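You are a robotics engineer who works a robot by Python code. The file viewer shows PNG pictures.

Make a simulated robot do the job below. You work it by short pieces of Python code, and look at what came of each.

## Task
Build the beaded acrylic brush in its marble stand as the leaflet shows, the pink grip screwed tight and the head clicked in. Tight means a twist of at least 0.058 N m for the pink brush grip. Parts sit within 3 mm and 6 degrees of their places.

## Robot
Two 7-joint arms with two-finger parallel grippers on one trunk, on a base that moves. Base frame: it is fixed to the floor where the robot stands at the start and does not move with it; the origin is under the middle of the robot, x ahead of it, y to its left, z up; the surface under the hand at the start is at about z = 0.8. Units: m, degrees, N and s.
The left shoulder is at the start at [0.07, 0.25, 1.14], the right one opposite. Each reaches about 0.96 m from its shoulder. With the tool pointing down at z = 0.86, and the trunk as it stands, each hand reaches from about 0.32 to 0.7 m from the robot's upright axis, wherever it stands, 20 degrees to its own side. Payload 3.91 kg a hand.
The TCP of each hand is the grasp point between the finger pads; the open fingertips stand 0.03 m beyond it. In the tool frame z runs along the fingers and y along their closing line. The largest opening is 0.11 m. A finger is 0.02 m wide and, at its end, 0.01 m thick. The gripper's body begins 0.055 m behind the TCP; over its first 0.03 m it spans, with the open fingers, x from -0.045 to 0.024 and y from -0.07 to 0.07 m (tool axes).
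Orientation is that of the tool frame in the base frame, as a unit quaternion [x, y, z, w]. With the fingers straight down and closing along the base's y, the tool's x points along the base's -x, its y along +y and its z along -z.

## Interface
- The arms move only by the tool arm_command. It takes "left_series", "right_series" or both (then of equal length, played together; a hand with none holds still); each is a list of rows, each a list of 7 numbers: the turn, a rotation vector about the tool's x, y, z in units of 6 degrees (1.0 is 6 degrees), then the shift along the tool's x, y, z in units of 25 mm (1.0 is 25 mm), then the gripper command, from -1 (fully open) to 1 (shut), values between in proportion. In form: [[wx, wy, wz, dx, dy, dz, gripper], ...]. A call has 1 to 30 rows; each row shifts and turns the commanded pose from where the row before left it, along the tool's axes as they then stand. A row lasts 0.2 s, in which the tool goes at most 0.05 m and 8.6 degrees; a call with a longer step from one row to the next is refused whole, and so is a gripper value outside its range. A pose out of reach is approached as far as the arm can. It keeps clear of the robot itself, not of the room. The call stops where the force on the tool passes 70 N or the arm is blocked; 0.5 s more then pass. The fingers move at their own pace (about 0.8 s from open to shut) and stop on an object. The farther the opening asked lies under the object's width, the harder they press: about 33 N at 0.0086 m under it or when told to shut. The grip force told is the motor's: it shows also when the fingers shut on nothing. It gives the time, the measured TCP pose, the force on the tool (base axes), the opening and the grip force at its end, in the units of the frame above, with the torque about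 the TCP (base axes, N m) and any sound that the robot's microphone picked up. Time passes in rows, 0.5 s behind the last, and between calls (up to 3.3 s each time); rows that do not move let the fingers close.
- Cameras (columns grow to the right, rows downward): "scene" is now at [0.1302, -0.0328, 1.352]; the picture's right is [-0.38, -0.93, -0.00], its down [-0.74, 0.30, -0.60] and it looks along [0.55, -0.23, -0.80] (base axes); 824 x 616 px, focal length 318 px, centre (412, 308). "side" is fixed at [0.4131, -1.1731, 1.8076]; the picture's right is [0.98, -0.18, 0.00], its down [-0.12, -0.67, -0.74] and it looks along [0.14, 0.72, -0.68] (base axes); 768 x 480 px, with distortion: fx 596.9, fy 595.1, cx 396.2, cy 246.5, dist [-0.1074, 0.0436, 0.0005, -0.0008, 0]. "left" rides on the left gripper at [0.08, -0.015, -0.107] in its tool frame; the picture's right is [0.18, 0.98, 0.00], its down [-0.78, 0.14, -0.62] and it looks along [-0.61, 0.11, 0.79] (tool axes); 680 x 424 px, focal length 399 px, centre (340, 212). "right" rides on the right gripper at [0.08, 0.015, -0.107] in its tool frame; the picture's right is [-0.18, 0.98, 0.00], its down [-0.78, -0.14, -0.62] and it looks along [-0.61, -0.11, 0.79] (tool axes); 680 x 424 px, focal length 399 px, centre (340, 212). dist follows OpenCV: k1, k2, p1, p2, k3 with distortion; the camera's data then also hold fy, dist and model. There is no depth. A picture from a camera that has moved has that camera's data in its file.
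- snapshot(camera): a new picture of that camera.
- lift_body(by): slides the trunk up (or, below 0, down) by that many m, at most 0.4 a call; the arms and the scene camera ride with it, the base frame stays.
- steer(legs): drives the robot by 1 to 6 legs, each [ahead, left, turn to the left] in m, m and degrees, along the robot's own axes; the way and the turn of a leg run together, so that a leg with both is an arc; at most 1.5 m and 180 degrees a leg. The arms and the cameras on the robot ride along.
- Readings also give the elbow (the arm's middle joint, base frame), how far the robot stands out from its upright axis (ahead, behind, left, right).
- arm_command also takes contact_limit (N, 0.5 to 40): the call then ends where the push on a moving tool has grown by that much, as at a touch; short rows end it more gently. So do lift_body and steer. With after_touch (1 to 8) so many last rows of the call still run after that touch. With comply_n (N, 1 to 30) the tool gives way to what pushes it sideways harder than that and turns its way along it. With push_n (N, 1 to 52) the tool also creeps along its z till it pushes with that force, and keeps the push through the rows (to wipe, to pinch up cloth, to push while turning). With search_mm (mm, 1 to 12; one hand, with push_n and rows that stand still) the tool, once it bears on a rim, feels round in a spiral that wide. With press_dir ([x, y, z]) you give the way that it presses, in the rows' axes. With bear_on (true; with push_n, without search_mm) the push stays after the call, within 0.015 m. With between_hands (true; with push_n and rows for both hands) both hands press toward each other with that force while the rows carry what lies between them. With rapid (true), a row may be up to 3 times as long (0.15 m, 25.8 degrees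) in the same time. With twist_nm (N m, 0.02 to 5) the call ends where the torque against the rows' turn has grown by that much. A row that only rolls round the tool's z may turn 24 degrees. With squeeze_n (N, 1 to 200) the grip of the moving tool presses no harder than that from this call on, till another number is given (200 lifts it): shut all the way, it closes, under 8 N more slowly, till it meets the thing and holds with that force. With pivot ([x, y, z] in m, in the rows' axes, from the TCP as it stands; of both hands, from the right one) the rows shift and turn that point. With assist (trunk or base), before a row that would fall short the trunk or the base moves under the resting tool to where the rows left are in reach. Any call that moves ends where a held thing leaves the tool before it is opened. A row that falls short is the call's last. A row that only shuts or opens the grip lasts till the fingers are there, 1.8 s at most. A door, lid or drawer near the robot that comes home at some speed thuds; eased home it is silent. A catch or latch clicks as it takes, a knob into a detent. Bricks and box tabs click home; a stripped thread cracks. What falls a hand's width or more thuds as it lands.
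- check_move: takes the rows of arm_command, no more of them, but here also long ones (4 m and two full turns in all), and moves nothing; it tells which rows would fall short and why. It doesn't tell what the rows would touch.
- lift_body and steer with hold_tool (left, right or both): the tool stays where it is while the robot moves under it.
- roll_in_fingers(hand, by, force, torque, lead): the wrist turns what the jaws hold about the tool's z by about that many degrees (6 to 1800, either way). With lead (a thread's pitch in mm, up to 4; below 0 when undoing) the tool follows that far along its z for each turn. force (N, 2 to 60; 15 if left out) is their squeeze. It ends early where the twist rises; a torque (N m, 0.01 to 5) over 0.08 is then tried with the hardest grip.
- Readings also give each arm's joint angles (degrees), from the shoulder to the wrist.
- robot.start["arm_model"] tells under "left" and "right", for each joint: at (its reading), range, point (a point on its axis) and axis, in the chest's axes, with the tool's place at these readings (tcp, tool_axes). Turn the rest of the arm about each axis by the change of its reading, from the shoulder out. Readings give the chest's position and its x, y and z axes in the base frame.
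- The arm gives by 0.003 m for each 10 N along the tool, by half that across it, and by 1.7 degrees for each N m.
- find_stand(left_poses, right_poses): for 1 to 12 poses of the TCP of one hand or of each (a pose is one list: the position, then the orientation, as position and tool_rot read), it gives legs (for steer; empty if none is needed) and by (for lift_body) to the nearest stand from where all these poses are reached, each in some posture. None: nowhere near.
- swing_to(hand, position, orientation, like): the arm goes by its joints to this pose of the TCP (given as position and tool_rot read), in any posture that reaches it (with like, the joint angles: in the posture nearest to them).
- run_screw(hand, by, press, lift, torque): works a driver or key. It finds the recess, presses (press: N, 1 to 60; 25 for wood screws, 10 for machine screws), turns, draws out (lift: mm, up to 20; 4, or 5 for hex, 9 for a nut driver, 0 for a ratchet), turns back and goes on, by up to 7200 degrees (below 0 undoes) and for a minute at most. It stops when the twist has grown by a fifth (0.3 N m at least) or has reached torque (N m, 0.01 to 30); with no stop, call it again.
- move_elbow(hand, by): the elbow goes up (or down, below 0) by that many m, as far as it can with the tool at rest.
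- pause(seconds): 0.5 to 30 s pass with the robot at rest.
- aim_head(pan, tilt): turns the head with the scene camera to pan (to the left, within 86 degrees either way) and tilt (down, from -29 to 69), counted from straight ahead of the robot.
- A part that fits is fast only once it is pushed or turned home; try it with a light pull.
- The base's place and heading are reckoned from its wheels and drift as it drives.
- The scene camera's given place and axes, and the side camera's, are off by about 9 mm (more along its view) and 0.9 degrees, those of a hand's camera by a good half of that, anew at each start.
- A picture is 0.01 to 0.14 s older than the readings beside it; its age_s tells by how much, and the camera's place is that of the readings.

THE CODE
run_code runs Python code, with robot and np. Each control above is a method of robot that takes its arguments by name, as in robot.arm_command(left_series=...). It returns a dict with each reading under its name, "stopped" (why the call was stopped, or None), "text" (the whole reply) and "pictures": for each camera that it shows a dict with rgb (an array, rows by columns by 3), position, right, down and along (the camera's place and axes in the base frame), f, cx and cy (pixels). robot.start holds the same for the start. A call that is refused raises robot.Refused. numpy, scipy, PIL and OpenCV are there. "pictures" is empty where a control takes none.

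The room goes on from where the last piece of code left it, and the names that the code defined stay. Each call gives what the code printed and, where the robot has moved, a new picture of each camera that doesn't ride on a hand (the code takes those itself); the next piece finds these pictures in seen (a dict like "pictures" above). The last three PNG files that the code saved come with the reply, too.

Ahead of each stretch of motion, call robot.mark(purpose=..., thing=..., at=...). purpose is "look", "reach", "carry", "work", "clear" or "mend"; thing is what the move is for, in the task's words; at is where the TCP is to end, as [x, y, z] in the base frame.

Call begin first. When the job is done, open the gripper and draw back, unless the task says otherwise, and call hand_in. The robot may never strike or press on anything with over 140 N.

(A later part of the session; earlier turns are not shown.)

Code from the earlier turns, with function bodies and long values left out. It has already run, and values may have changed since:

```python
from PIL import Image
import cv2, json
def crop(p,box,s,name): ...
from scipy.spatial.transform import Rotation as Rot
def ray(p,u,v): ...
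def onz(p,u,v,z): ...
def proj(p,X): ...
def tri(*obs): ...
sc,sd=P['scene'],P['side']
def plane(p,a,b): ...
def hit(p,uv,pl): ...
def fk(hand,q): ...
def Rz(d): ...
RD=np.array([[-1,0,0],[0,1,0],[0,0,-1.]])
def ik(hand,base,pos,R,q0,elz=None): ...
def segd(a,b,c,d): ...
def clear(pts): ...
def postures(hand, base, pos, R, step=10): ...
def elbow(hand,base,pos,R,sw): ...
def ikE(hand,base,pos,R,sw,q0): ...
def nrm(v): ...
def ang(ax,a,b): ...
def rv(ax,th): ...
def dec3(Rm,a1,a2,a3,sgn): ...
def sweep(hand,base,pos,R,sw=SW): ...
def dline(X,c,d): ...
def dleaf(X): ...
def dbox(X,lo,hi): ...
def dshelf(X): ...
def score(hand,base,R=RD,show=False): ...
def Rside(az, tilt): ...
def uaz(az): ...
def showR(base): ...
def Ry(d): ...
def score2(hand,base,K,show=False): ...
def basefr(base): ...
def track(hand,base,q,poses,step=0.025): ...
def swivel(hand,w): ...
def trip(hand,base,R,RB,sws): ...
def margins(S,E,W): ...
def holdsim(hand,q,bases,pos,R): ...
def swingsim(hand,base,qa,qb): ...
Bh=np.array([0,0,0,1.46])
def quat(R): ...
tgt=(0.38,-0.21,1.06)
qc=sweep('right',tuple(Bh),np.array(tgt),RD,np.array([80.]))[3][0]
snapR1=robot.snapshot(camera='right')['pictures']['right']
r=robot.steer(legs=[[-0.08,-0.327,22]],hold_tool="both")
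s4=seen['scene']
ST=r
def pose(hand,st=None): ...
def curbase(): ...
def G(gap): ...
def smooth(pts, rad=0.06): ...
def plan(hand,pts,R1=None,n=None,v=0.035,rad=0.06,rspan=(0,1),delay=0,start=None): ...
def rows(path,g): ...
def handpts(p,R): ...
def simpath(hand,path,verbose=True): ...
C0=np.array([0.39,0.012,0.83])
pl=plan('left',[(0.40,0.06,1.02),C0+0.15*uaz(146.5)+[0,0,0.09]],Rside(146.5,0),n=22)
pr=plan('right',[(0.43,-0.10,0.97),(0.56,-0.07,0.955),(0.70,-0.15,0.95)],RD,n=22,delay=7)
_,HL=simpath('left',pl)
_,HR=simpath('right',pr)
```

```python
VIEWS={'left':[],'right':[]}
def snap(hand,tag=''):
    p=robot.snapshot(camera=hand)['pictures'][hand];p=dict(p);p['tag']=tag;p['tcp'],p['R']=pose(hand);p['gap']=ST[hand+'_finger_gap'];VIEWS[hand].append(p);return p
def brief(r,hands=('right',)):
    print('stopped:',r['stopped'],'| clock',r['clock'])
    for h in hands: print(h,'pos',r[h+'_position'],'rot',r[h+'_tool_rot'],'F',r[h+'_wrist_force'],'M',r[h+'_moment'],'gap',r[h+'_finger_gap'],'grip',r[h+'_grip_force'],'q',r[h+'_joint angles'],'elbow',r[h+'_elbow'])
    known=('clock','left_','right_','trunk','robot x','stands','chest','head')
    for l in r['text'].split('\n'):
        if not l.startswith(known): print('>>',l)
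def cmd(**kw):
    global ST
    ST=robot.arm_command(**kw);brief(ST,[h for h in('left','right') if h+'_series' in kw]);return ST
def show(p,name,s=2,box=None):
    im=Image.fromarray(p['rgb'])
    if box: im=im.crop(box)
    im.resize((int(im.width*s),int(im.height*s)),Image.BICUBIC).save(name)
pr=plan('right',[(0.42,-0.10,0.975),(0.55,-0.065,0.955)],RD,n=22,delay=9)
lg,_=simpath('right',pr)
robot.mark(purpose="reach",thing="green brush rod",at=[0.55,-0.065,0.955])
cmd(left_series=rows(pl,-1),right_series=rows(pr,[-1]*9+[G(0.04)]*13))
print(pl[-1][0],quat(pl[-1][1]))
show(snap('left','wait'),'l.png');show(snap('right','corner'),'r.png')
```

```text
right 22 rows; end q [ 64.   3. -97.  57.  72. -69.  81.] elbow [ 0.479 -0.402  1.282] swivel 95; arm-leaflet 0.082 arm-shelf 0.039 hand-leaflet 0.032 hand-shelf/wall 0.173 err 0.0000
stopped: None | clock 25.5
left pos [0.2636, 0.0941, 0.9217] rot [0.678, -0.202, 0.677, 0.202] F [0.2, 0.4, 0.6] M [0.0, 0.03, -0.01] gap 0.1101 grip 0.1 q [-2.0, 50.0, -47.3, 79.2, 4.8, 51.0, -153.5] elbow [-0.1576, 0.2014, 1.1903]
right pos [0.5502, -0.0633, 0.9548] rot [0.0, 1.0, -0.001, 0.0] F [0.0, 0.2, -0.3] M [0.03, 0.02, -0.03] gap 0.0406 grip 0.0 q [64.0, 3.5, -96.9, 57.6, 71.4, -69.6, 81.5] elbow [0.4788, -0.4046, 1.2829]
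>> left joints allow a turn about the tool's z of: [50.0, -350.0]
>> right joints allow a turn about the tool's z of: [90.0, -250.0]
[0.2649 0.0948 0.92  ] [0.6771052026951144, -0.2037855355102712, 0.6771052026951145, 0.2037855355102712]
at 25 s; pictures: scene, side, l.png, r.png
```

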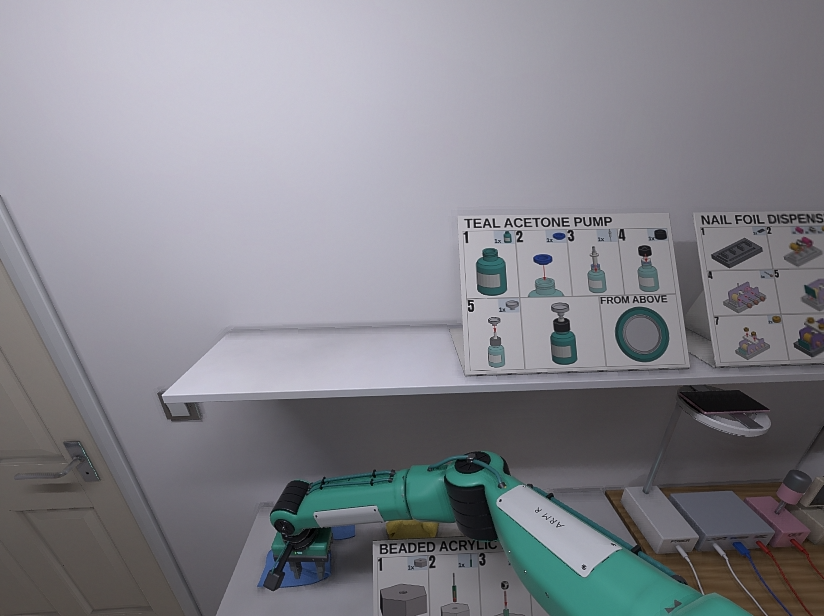

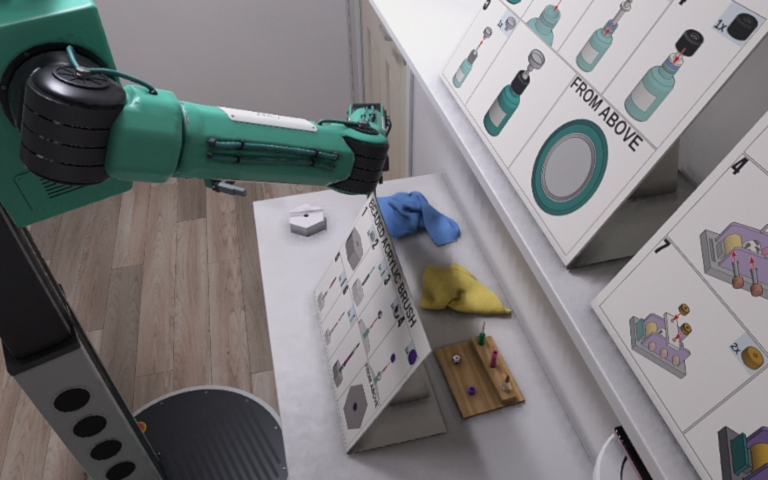

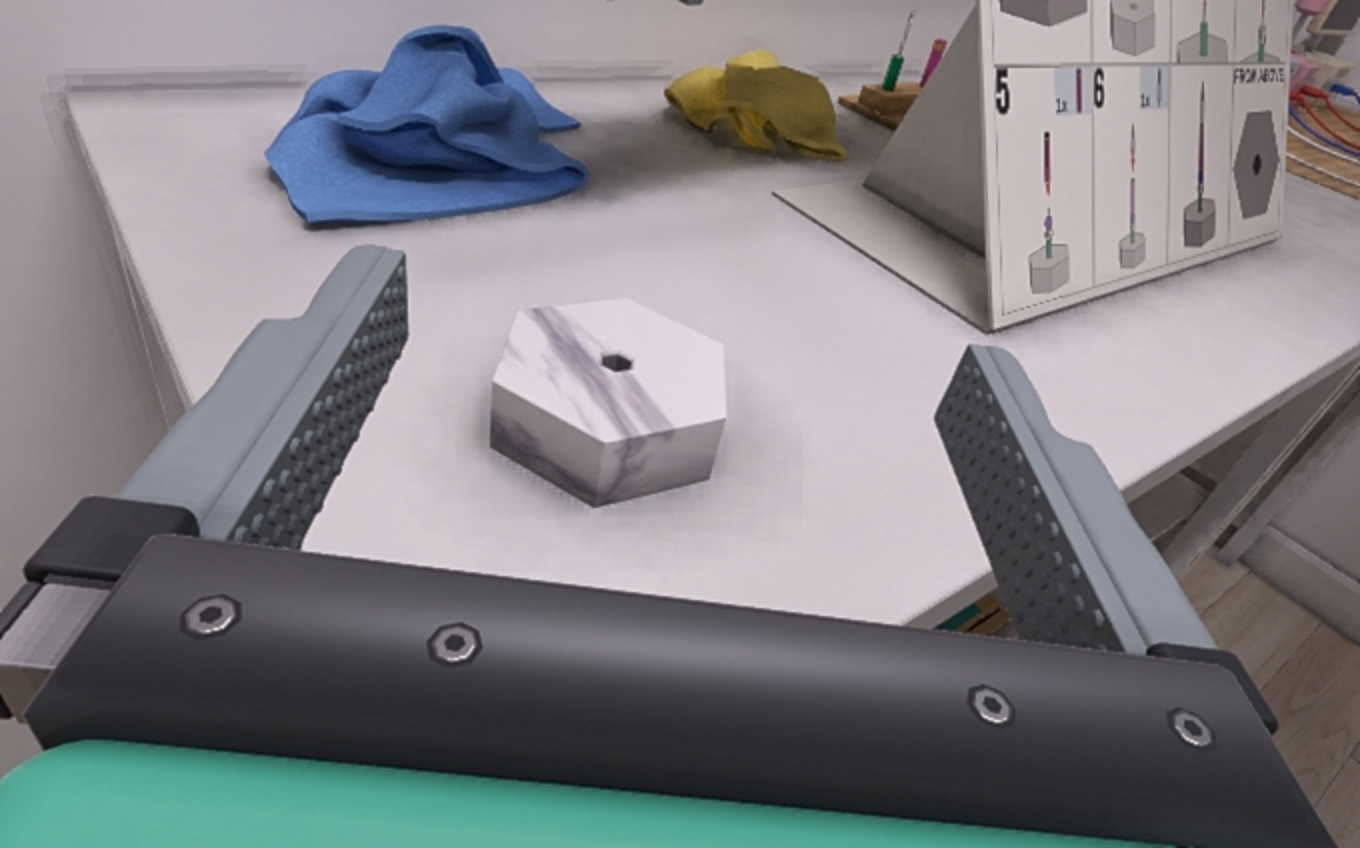

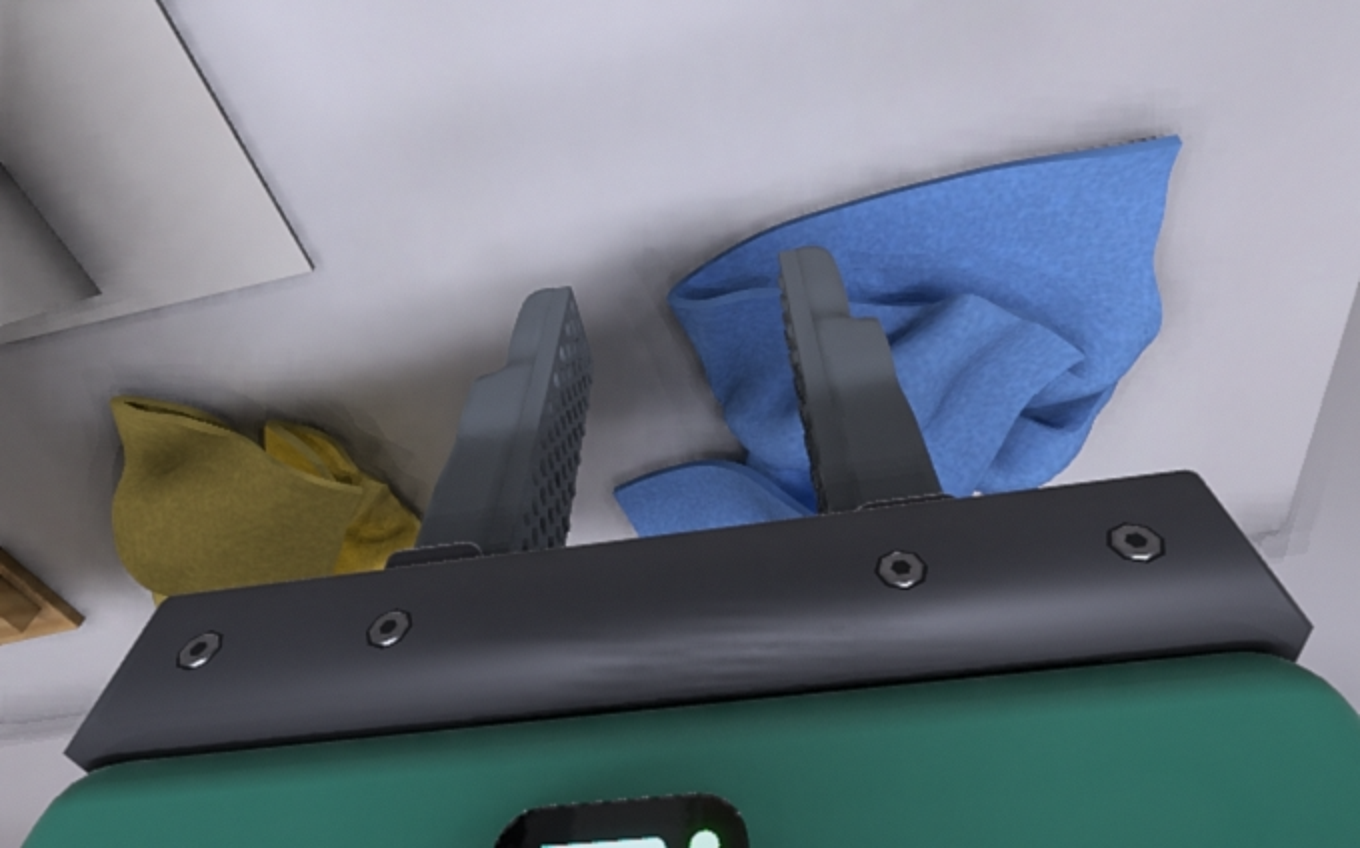

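```python
lw=VIEWS['left'][-1];rc=VIEWS['right'][-1]
print('blue corner',tri((lw,585/2,175/2),(rc,670/2,298/2)),tri((lw,308/2,222/2),(rc,1178/2,137/2)))
print('foot corner',tri((lw,772/2,193/2),(rc,313/2,269/2)))
print('tray corner',tri((lw,839/2,99/2),(rc,82/2,623/2)))
print('rod tip',tri((lw,912/2,11/2),(sd,484.4,322)),'rod base',tri((lw,888/2,90/2),(sd,481.4,344.4)),'pink top',tri((lw,941/2,41/2),(sd,495.2,352.5)))
print('blue top',onz(lw,440/2,27/2,.86),onz(lw,440/2,27/2,.85),'yellow top',onz(lw,752/2,51/2,.84),onz(lw,752/2,51/2,.85))
def topview(p,c,half,z,res=0.0001):
    g=np.arange(-half,half,res);X,Y=np.meshgrid(c[0]-g,c[1]-g,indexing='ij')  # up = +x, left = +y
    D=np.stack([X,Y,np.full_like(X,z)],-1)-p['position'];zz=D@p['along']
    return cv2.remap(p['rgb'],(D@p['right']/zz*p['f']+p['cx']-0.5).astype('f4'),(D@p['down']/zz*p['f']+p['cy']-0.5).astype('f4'),cv2.INTER_CUBIC)
print('stand top corner',onz(lw,604/2,443/2,.83),'bottom',onz(lw,597/2,506/2,.80),'hole',onz(lw,617/2,362/2,.83))
h=onz(lw,617/2,362/2,.83)
Image.fromarray(topview(lw,h,0.055,0.83,0.000125)).save('a.png')
show(lw,'b.png',12,(410,0,490,70))
```

```text
blue corner (array([ 0.6086, -0.0796,  0.806 ]), [0.002, 0.002]) (array([0.5806, 0.0912, 0.8041]), [0.0023, 0.0023])
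foot corner (array([ 0.5774, -0.2093,  0.7979]), [0.0039, 0.0039])
tray corner (array([ 0.7412, -0.4174,  0.8041]), [0.0063, 0.0063])
rod tip (array([ 0.7212, -0.4552,  0.8946]), [0.0076, 0.0076]) rod base (array([ 0.7212, -0.4571,  0.8257]), [0.0076, 0.0076]) pink top (array([ 0.7272, -0.5146,  0.8699]), [0.0084, 0.0084])
blue top [ 0.7182 -0.0285  0.86  ] [ 0.7566 -0.0424  0.85  ] yellow top [ 0.7604 -0.323   0.84  ] [ 0.7242 -0.2924  0.85  ]
stand top corner [0.3484 0.0507 0.83  ] bottom [0.3485 0.0493 0.8   ] hole [0.3886 0.0229 0.83  ]
at 25 s; pictures: a.png, b.png
```

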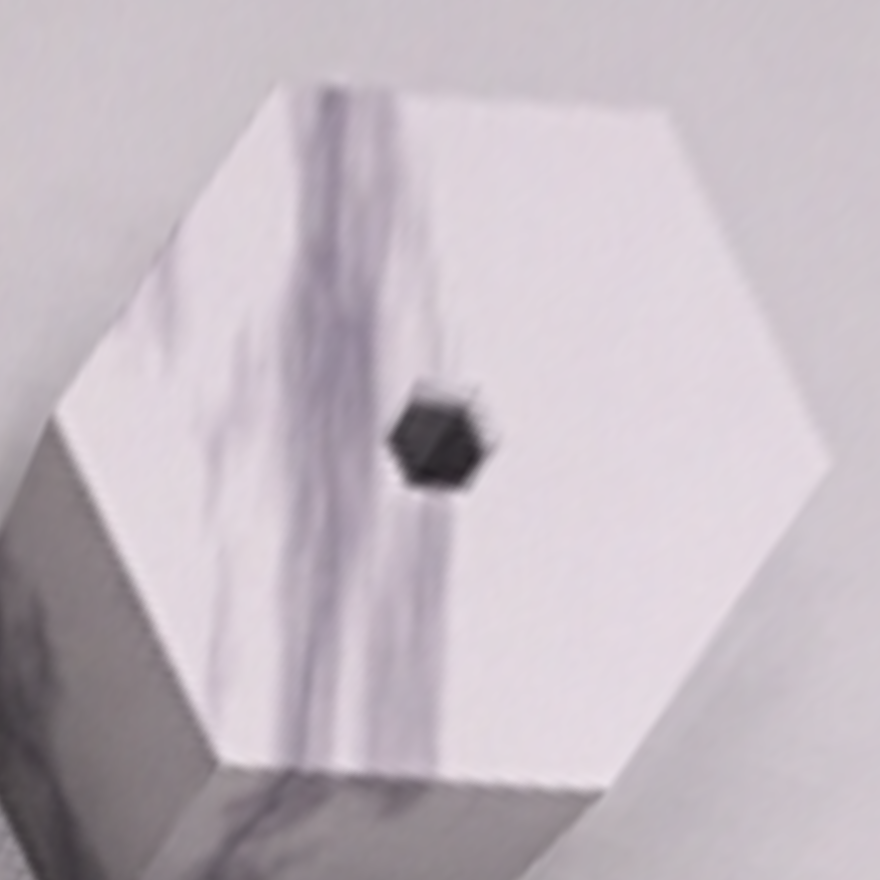

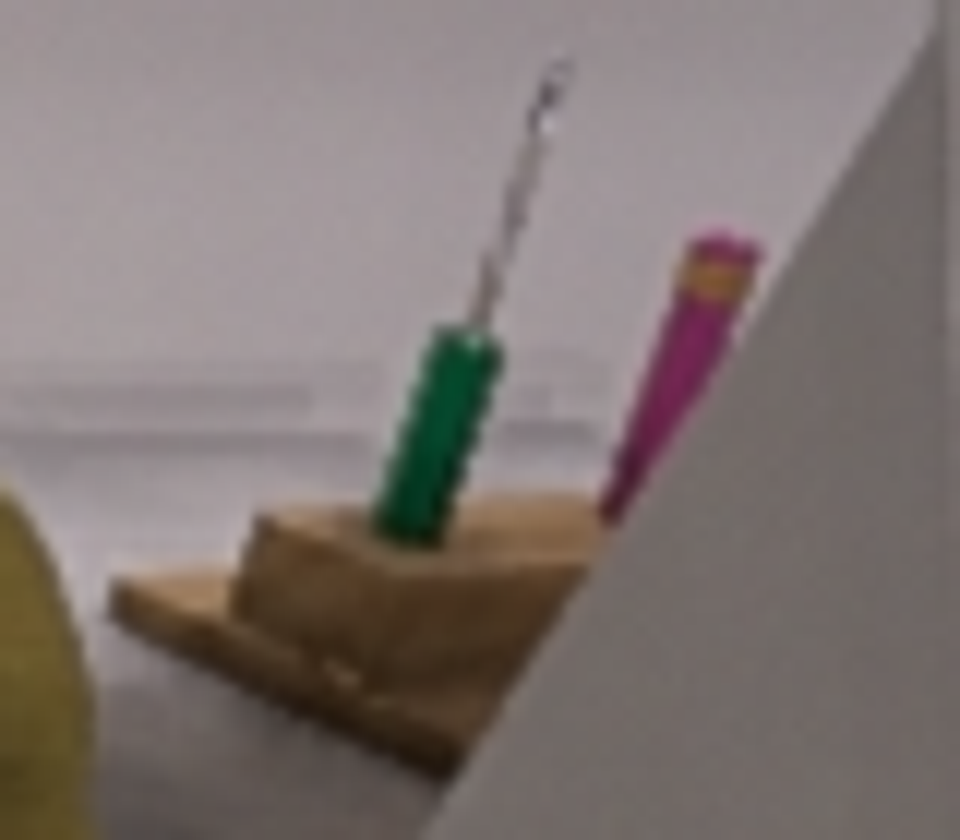

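```python
pr=plan('right',[(0.705,-0.085,0.95),(0.715,-0.37,0.945)],RD,rad=0.10)
lg,_=simpath('right',pr)
robot.mark(purpose="reach",thing="green brush rod",at=[0.715,-0.37,0.945])
cmd(right_series=rows(pr,G(0.04)))
show(snap('right','lane'),'r.png')
```

```text
right 13 rows; end q [ 62.  36. -93.  64.  78. -63.  54.] elbow [ 0.507 -0.625  1.305] swivel 84; arm-leaflet 0.082 arm-shelf 0.058 hand-leaflet 0.046 hand-shelf/wall 0.069 err 0.0001
stopped: None | clock 29.0
right pos [0.7181, -0.3736, 0.9458] rot [-0.001, 1.0, 0.0, 0.001] F [0.2, -0.3, -0.2] M [0.01, 0.02, 0.01] gap 0.0406 grip 0.0 q [62.6, 36.5, -92.7, 64.2, 77.1, -63.5, 53.7] elbow [0.5029, -0.6311, 1.3078]
>> right joints allow a turn about the tool's z of: [120.0, -220.0]
at 29 s; pictures: scene, side, r.png
```

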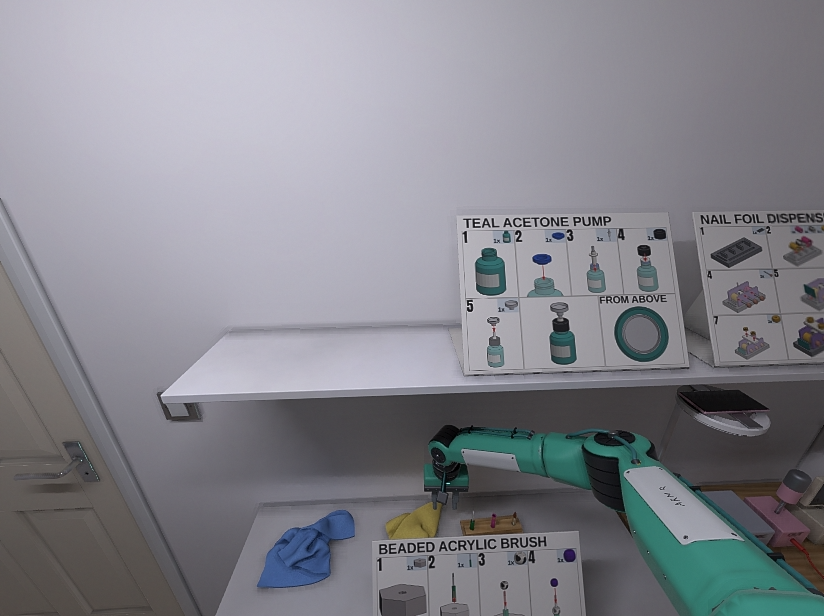

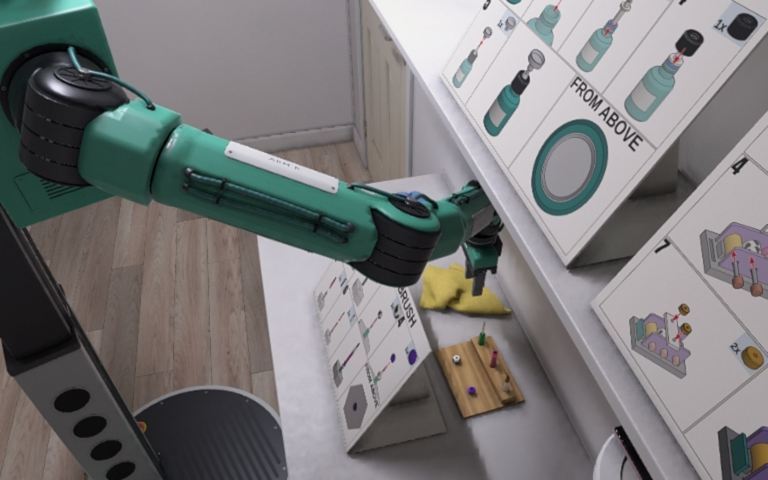

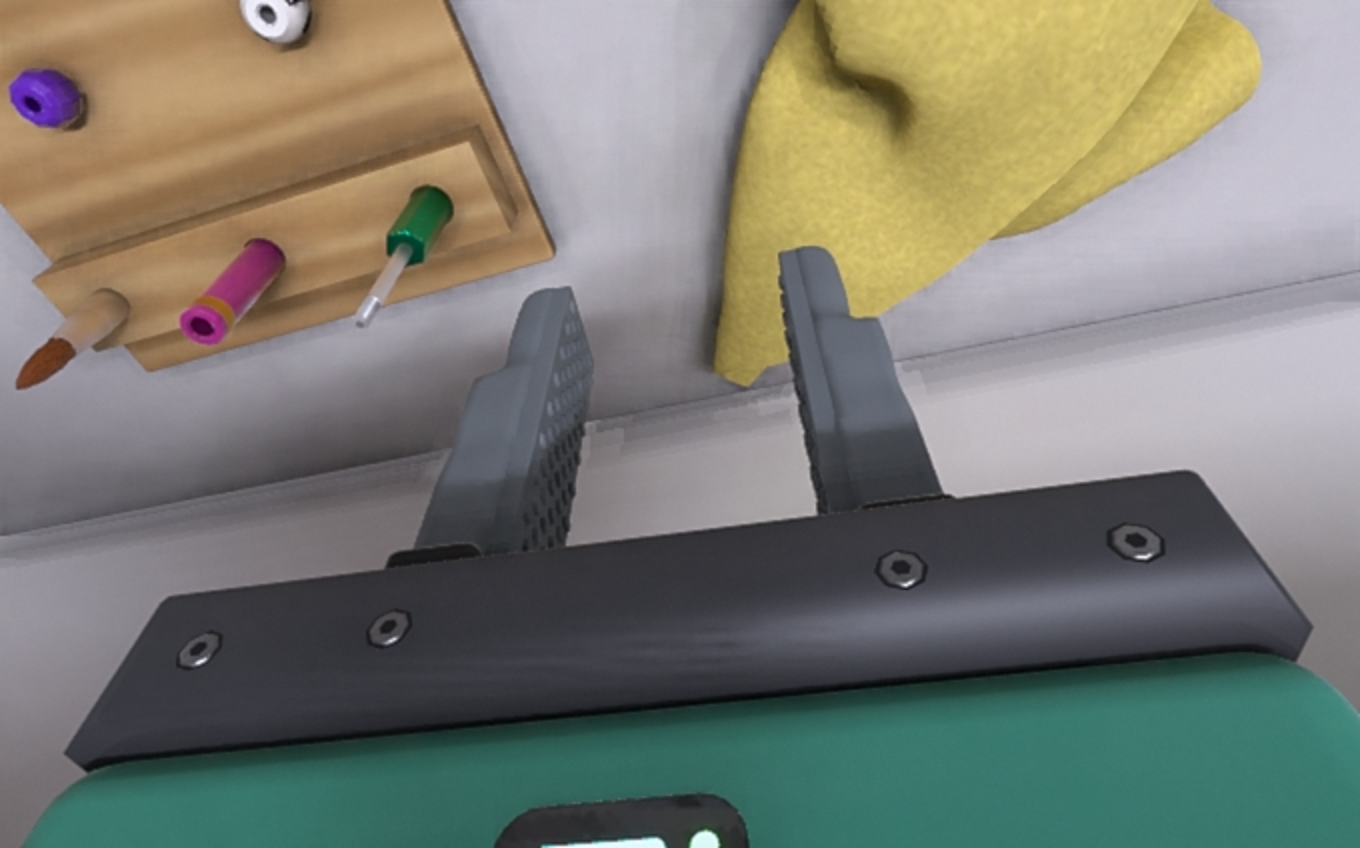

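```python
rl=VIEWS['right'][-1]
for p in VIEWS['right']+VIEWS['left']:
    print(p['tag'],p['R'].T@(p['position']-p['tcp']),p['R'].T@p['right'],p['R'].T@p['along'],p['age_s'])
p2=robot.snapshot(camera='right');print(p2['text'],p2['pictures']['right']['position'],rl['position'])
show(rl,'a.png',12,(165,85,245,170))
print('tip',tri((rl,362/2,322/2),(lw,410+563/12,62/12)),'shoulder',tri((rl,405/2,246/2),(lw,410+472/12,338/12)),'pink top',tri((rl,203/2,326/2),(lw,410+727/12,245/12)))
c=onz(rl,405/2,246/2,0.857);print(c)
Image.fromarray(topview(rl,c,0.015,0.857,0.00004)).save('b.png')
show(rl,'c.png',6,(0,0,170,200))
```

```text
corner [ 0.0799  0.0145 -0.1095] [-0.1768  0.9842  0.0006] [-0.6039 -0.1089  0.7896] 0.028
lane [ 0.0804  0.0152 -0.107 ] [-0.1793  0.9838 -0.0003] [-0.6062 -0.1102  0.7877] 0.037
wait [ 0.0784 -0.0148 -0.1103] [0.178  0.9841 0.0017] [-0.6054  0.1081  0.7885] 0.033
taken [ 0.6375 -0.3586  1.0526] [ 0.6375 -0.3586  1.0526]
tip (array([ 0.7149, -0.4514,  0.892 ]), [0.0051, 0.0051]) shoulder (array([ 0.7147, -0.4515,  0.8532]), [0.0047, 0.0047]) pink top (array([ 0.7218, -0.5101,  0.8656]), [0.0057, 0.0057])
[ 0.7167 -0.4468  0.857 ]
at 29 s; pictures: a.png, b.png, c.png
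```

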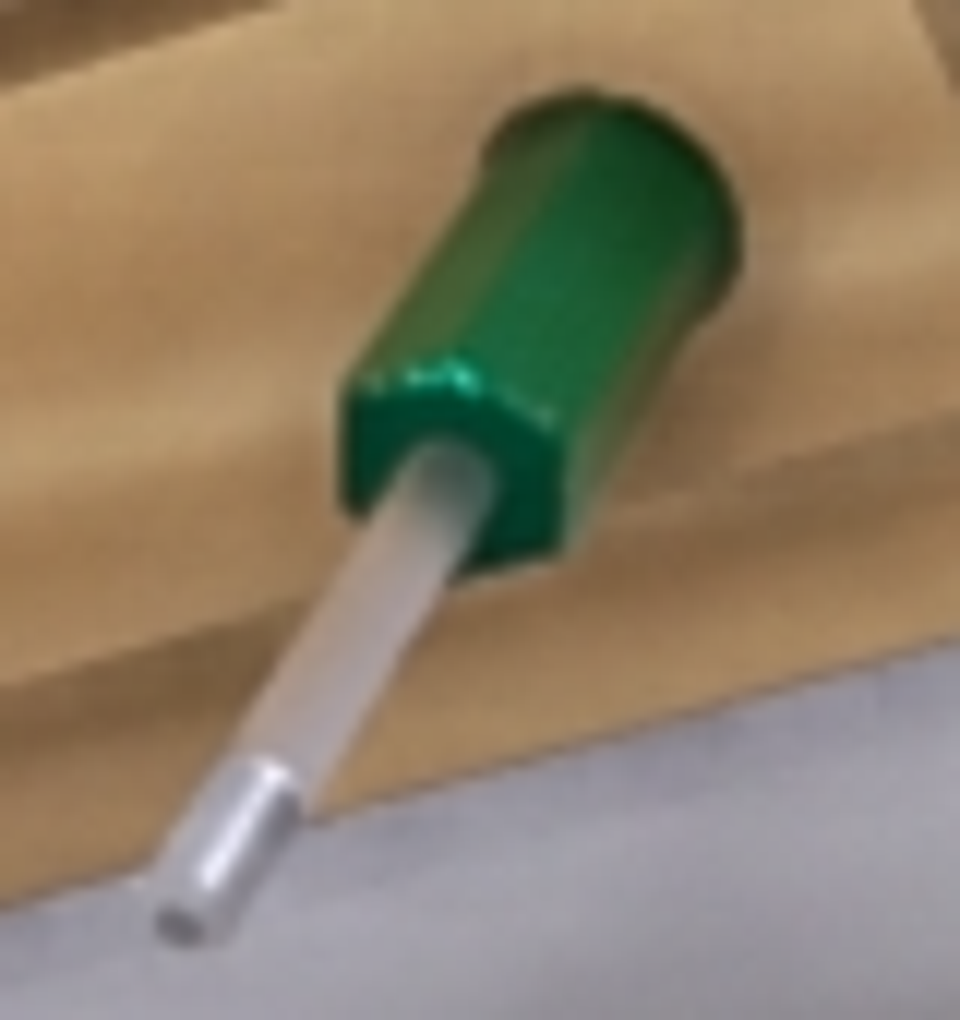

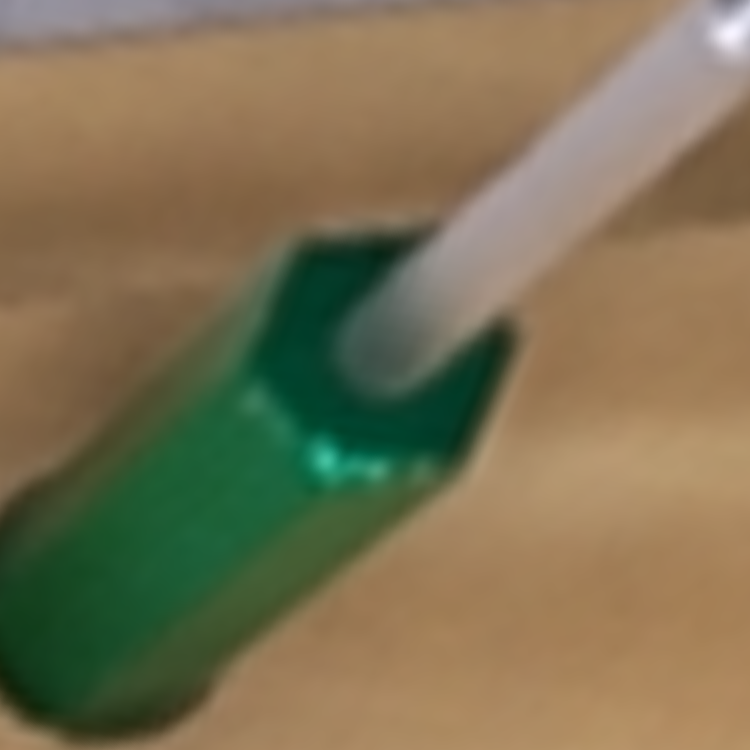

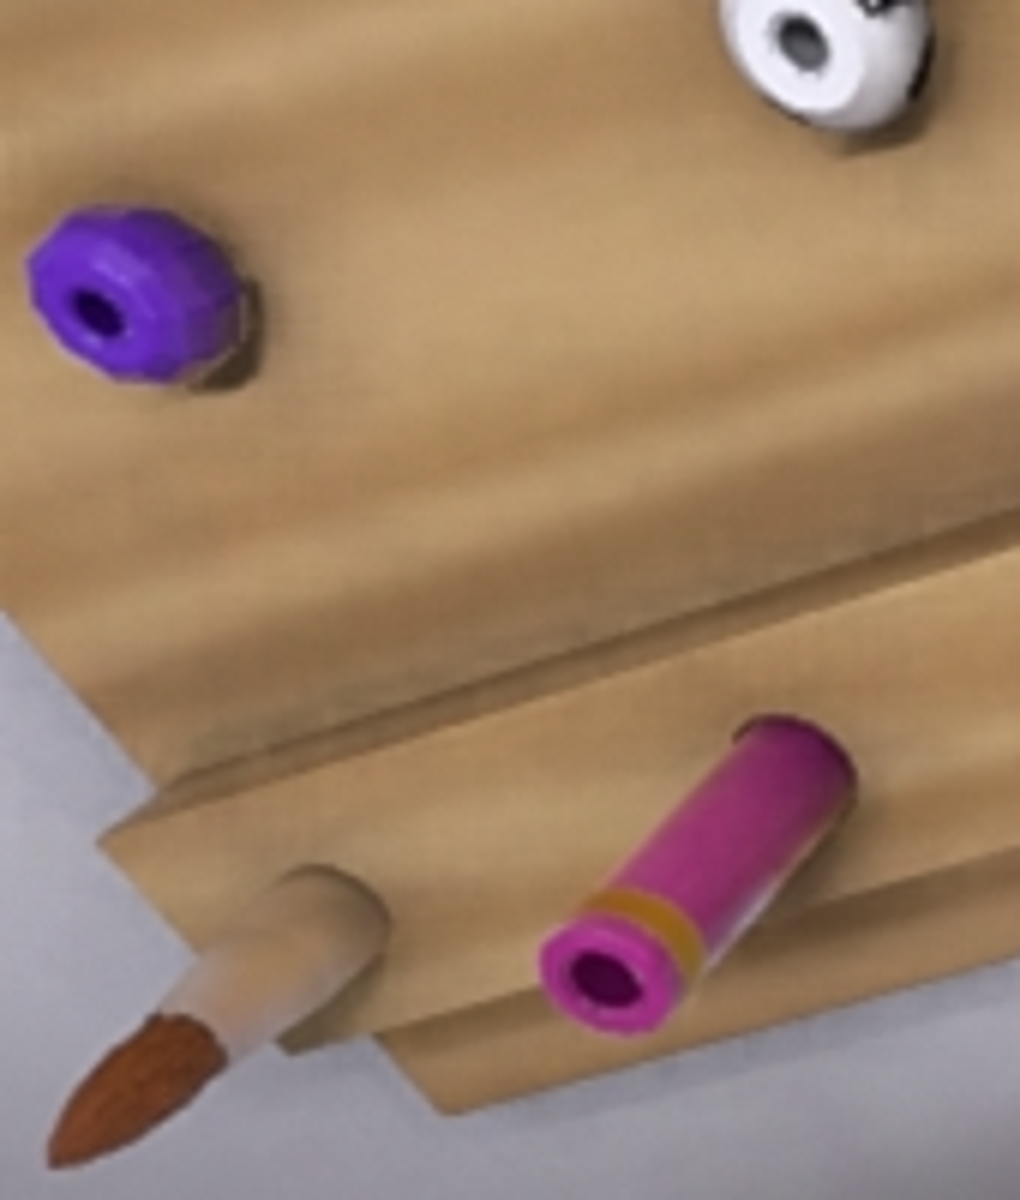

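```python
print(snapR1['position']-np.array([0.3792,-0.2105,1.0615]))
for i in range(2):
    ST=robot.pause(seconds=0.5);brief(ST,('left','right'));print(ST['chest position'],ST['chest axes'],ST['robot x, y, heading'])
    p=robot.snapshot(camera='right')['pictures']['right'];print(p['position'],p['along'],p['right'])
    p=robot.snapshot(camera='left')['pictures']['left'];print(p['position'],p['along'],p['right'])
print(lw['position'],lw['along'])
a=cv2.cvtColor(lw['rgb'],cv2.COLOR_RGB2GRAY).astype('f4');b=cv2.cvtColor(p['rgb'],cv2.COLOR_RGB2GRAY).astype('f4')
print(cv2.phaseCorrelate(a[130:258,230:390],b[130:258,230:390]))
```

```text
[-0.0799  0.0155  0.1071]
stopped: None | clock 29.5
left pos [0.2625, 0.0943, 0.9222] rot [0.679, -0.202, 0.676, 0.202] F [-0.9, 0.0, -0.6] M [-0.02, 0.02, 0.02] gap 0.1101 grip 0.1 q [-1.2, 50.4, -48.8, 79.1, 6.1, 51.2, -154.3] elbow [-0.1546, 0.2031, 1.1946]
right pos [0.718, -0.3734, 0.9457] rot [0.0, 1.0, 0.0, 0.001] F [0.2, -0.2, -0.5] M [-0.01, -0.02, 0.03] gap 0.0406 grip 0.1 q [62.6, 36.4, -92.7, 64.2, 77.1, -63.5, 53.7] elbow [0.5029, -0.6311, 1.3078]
[-0.0096, -0.3298, 1.4606] [[0.9244, 0.3814, -0.0031], [-0.3814, 0.9244, -0.0004], [0.0027, 0.0015, 1.0]] [-0.013, -0.3331, 22.5]
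[ 0.6374 -0.3584  1.0525] [ 0.6079 -0.1093 -0.7865] [0.1776 0.9841 0.0006]
[0.1812 0.1668 1.0017] [ 0.5983 -0.5222 -0.6077] [-0.5374 -0.8242  0.1791]
stopped: None | clock 30.0
left pos [0.2625, 0.0944, 0.9223] rot [0.678, -0.201, 0.677, 0.201] F [0.3, 0.1, -0.5] M [-0.01, 0.03, -0.01] gap 0.1101 grip 0.1 q [-1.2, 50.4, -48.8, 79.1, 6.1, 51.2, -154.3] elbow [-0.1546, 0.2031, 1.1946]
right pos [0.718, -0.3733, 0.9457] rot [0.0, 1.0, 0.0, 0.001] F [0.6, 0.1, 0.5] M [0.03, -0.01, 0.01] gap 0.0406 grip 0.1 q [62.6, 36.4, -92.7, 64.2, 77.1, -63.5, 53.7] elbow [0.5029, -0.6311, 1.3078]
[-0.0095, -0.3298, 1.4606] [[0.9244, 0.3814, -0.0031], [-0.3814, 0.9244, -0.0004], [0.0027, 0.0015, 1.0]] [-0.013, -0.3331, 22.5]
[ 0.6374 -0.3583  1.0525] [ 0.6079 -0.1092 -0.7865] [0.1775 0.9841 0.0006]
[0.1812 0.1669 1.0017] [ 0.5984 -0.5222 -0.6077] [-0.5374 -0.8242  0.179 ]
[0.1795 0.1669 1.0002] [ 0.5998 -0.522  -0.6064]
((-0.522187442840206, 0.5835422460836241), 1.0033280488103629)
at 30 s; pictures: scene, side
```

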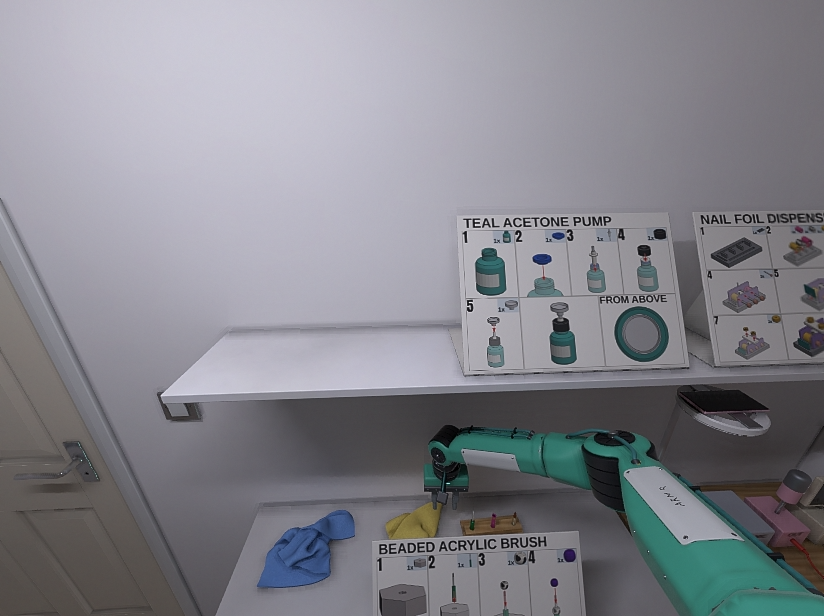

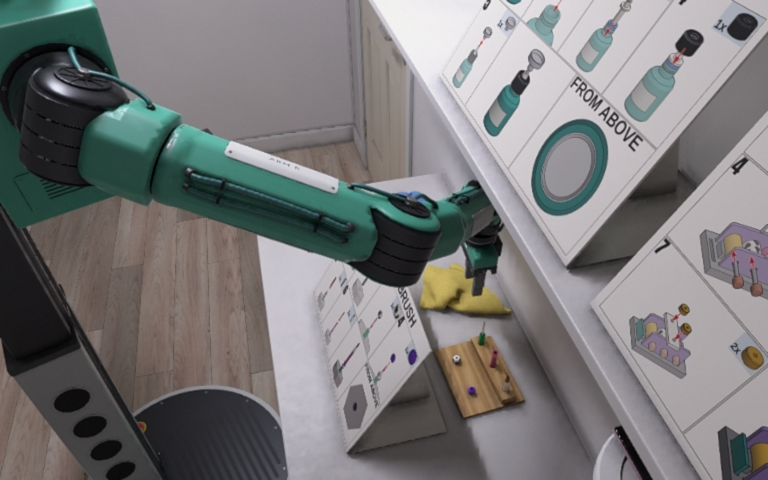

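```python
R36=Rz(36.5)@RD
pr=plan('right',[(0.717,-0.449,0.928)],R36)
lg,_=simpath('right',pr)
robot.mark(purpose="reach",thing="green brush rod",at=[0.717,-0.449,0.928])
cmd(right_series=rows(pr,G(0.032)))
p=snap('right','over rod');show(p,'r.png')
print(p['R'].T@(p['position']-p['tcp']))
```

```text
right 8 rows; end q [ 61.  43. -95.  65.  80. -59.  12.] elbow [ 0.493 -0.673  1.311] swivel 79; arm-leaflet 0.099 arm-shelf 0.060 hand-leaflet 0.042 hand-shelf/wall 0.044 err 0.0000
stopped: None | clock 32.6
right pos [0.7159, -0.4474, 0.9277] rot [-0.311, 0.95, 0.002, 0.002] F [0.4, 0.1, -0.1] M [-0.02, 0.06, 0.02] gap 0.0324 grip 0.0 q [61.3, 43.4, -94.9, 66.3, 79.4, -58.9, 12.8] elbow [0.4924, -0.6746, 1.3122]
>> right joints allow a turn about the tool's z of: [160.0, -180.0]
[ 0.0802  0.0157 -0.1082]
at 33 s; pictures: scene, side, r.png
```

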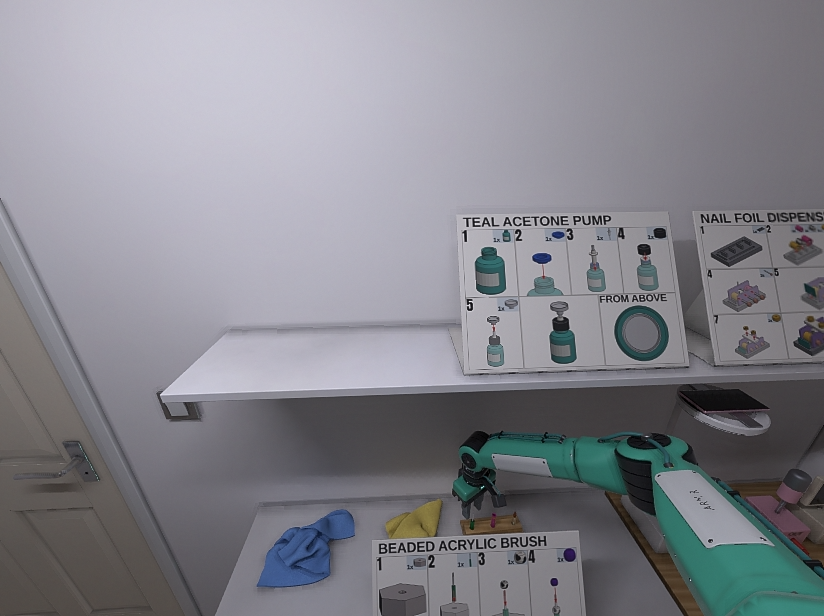

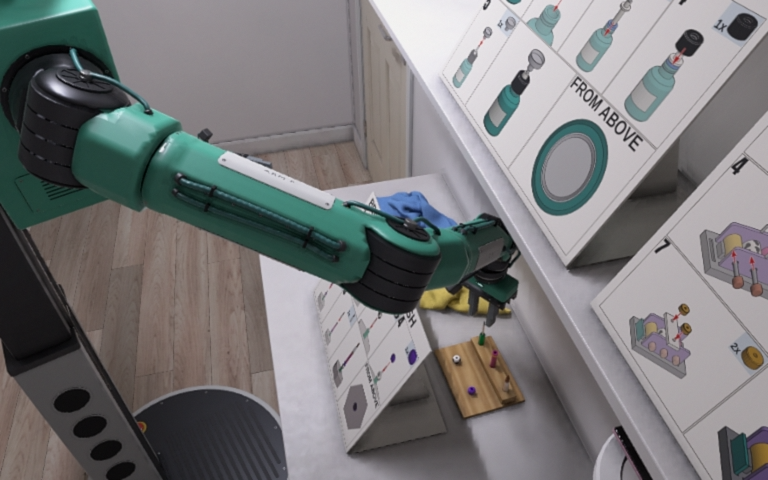

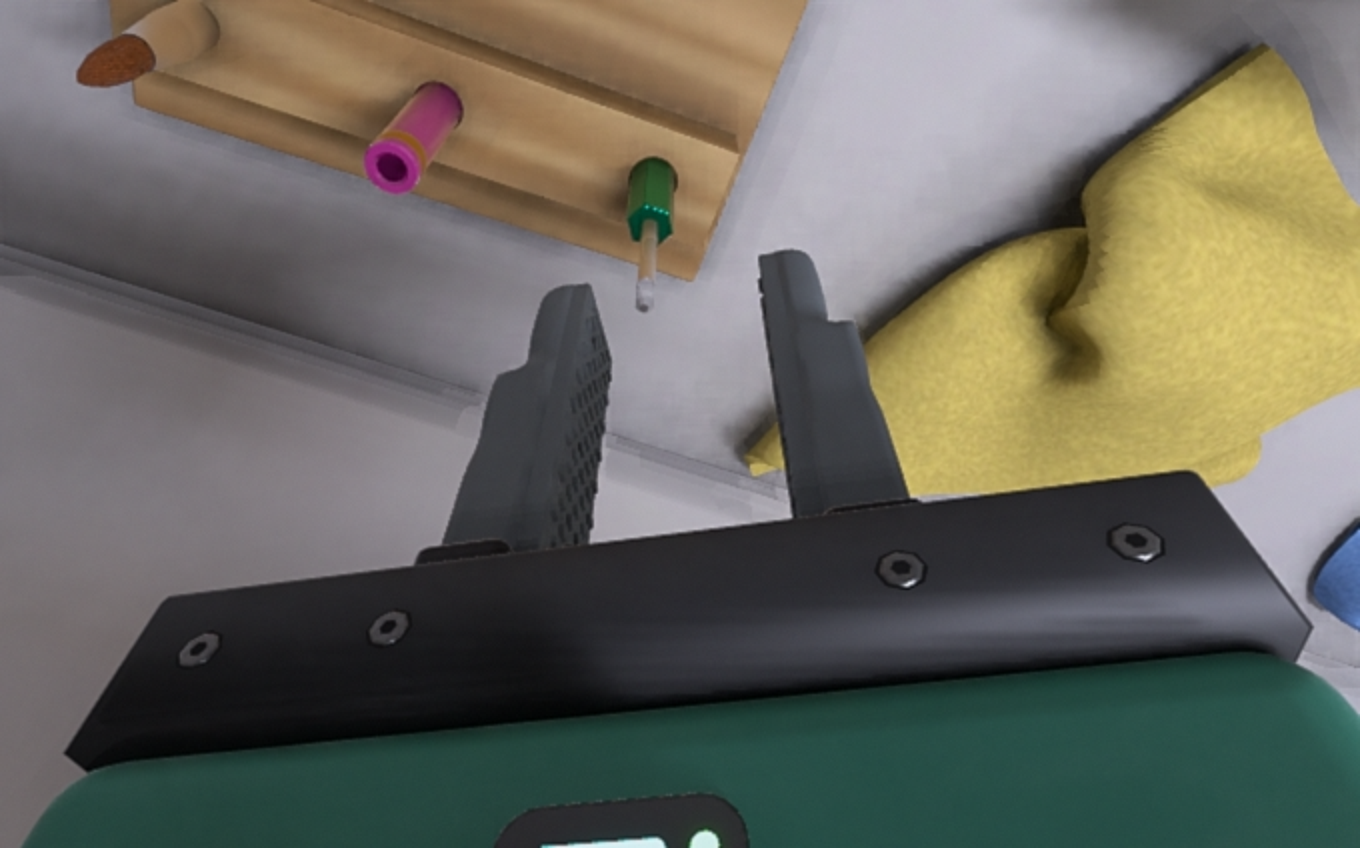

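```python
from PIL import ImageDraw
def zoom(p,c,h=20,s=12,gam=1.0,marks=()):
    rgb=p['rgb'] if isinstance(p,dict) else p
    x0,y0=int(round(c[0]))-h,int(round(c[1]))-h
    im=Image.fromarray((255*(rgb/255.)**gam).astype('u1')).crop((x0,y0,x0+2*h,y0+2*h)).resize((2*h*s,2*h*s),Image.BICUBIC);d=ImageDraw.Draw(im)
    for k in range(2*h+1):
        if (x0+k)%5==0: d.line([(k*s,0),(k*s,8)],fill='yellow');d.text((k*s-8,10),str(x0+k),fill='yellow')
        if (y0+k)%5==0: d.line([(0,k*s),(8,k*s)],fill='yellow');d.text((10,k*s-5),str(y0+k),fill='yellow')
    for m in marks:
        u,v=(m[0]-x0)*s,(m[1]-y0)*s;col=m[2] if len(m)>2 else 'red'
        d.line([(u-5,v),(u+5,v)],fill=col);d.line([(u,v-5),(u,v+5)],fill=col)
    return im
def sheet(ims,name,cols=3):
    w,h=ims[0].size;S=Image.new('RGB',(w*min(cols,len(ims)),h*((len(ims)+cols-1)//cols)))
    for i,im in enumerate(ims): S.paste(im,(i%cols*w,i//cols*h))
    S.save(name)
ro=VIEWS['right'][-1]
NOM={'right':(np.array([0.08,0.015,-0.107]),),'left':(np.array([0.08,-0.015,-0.107]),)}
for h,sg in(('right',1),('left',-1)):
    al=nrm(np.array([-0.606,-0.110*sg,0.788]));ri=nrm(np.cross(al,[0,0,1.]));ri=ri*np.sign(ri[1])
    NOM[h]=(NOM[h][0],np.stack([ri,np.cross(al,ri),al],1))
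print(NOM['right'])
def toolproj(X,cal=None,h='right'):
    t,Rc=cal or NOM[h];d=(np.array(X)-t)@Rc;return 399.3*d[...,:2]/d[...,2:]+np.array([340,212])
ims=[]
for sg in(-1,1):
  for p,g in((snapR1,0.1098),(rl,0.0406),(ro,0.0324)):
    m=[toolproj([x,sg*g/2,0.03]) for x in(-.01,.01)]
    ims.append(zoom(p,np.mean(m,0),30,8,0.7,m))
sheet(ims,'a.png')
```

```text
(array([ 0.08 ,  0.015, -0.107]), array([[-0.1786, -0.7752, -0.6059],
       [ 0.9839, -0.1407, -0.11  ],
       [ 0.    , -0.6158,  0.7879]]))
at 33 s; pictures: a.png
```

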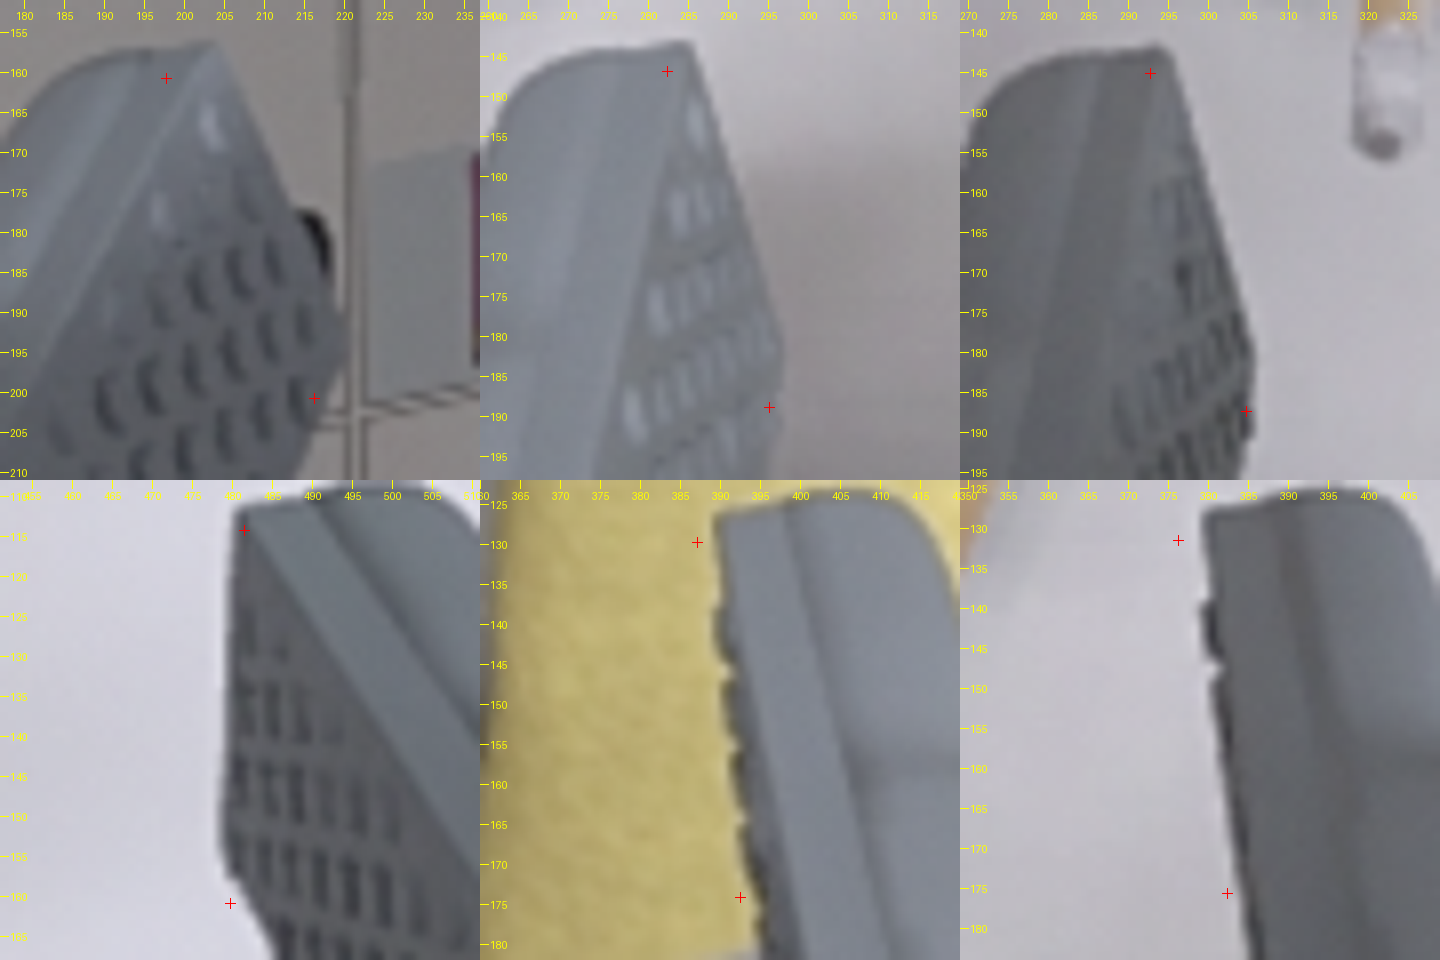

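```python
A=[(181,161),(202.5,123),(101.5,163),(277,129.5),(9,193),(373,193),(236,70.5),(75,185)]
B=[(322,154),(325,112),(196,83),(347,140),(40,40),(376,237),(370,76.5),(67,52)]
sheet([zoom(rl,c,12,15,0.8) for c in A],'a.png',4);sheet([zoom(ro,c,12,15,0.8) for c in B],'b.png',4)
```

```text
at 33 s; pictures: a.png, b.png
```

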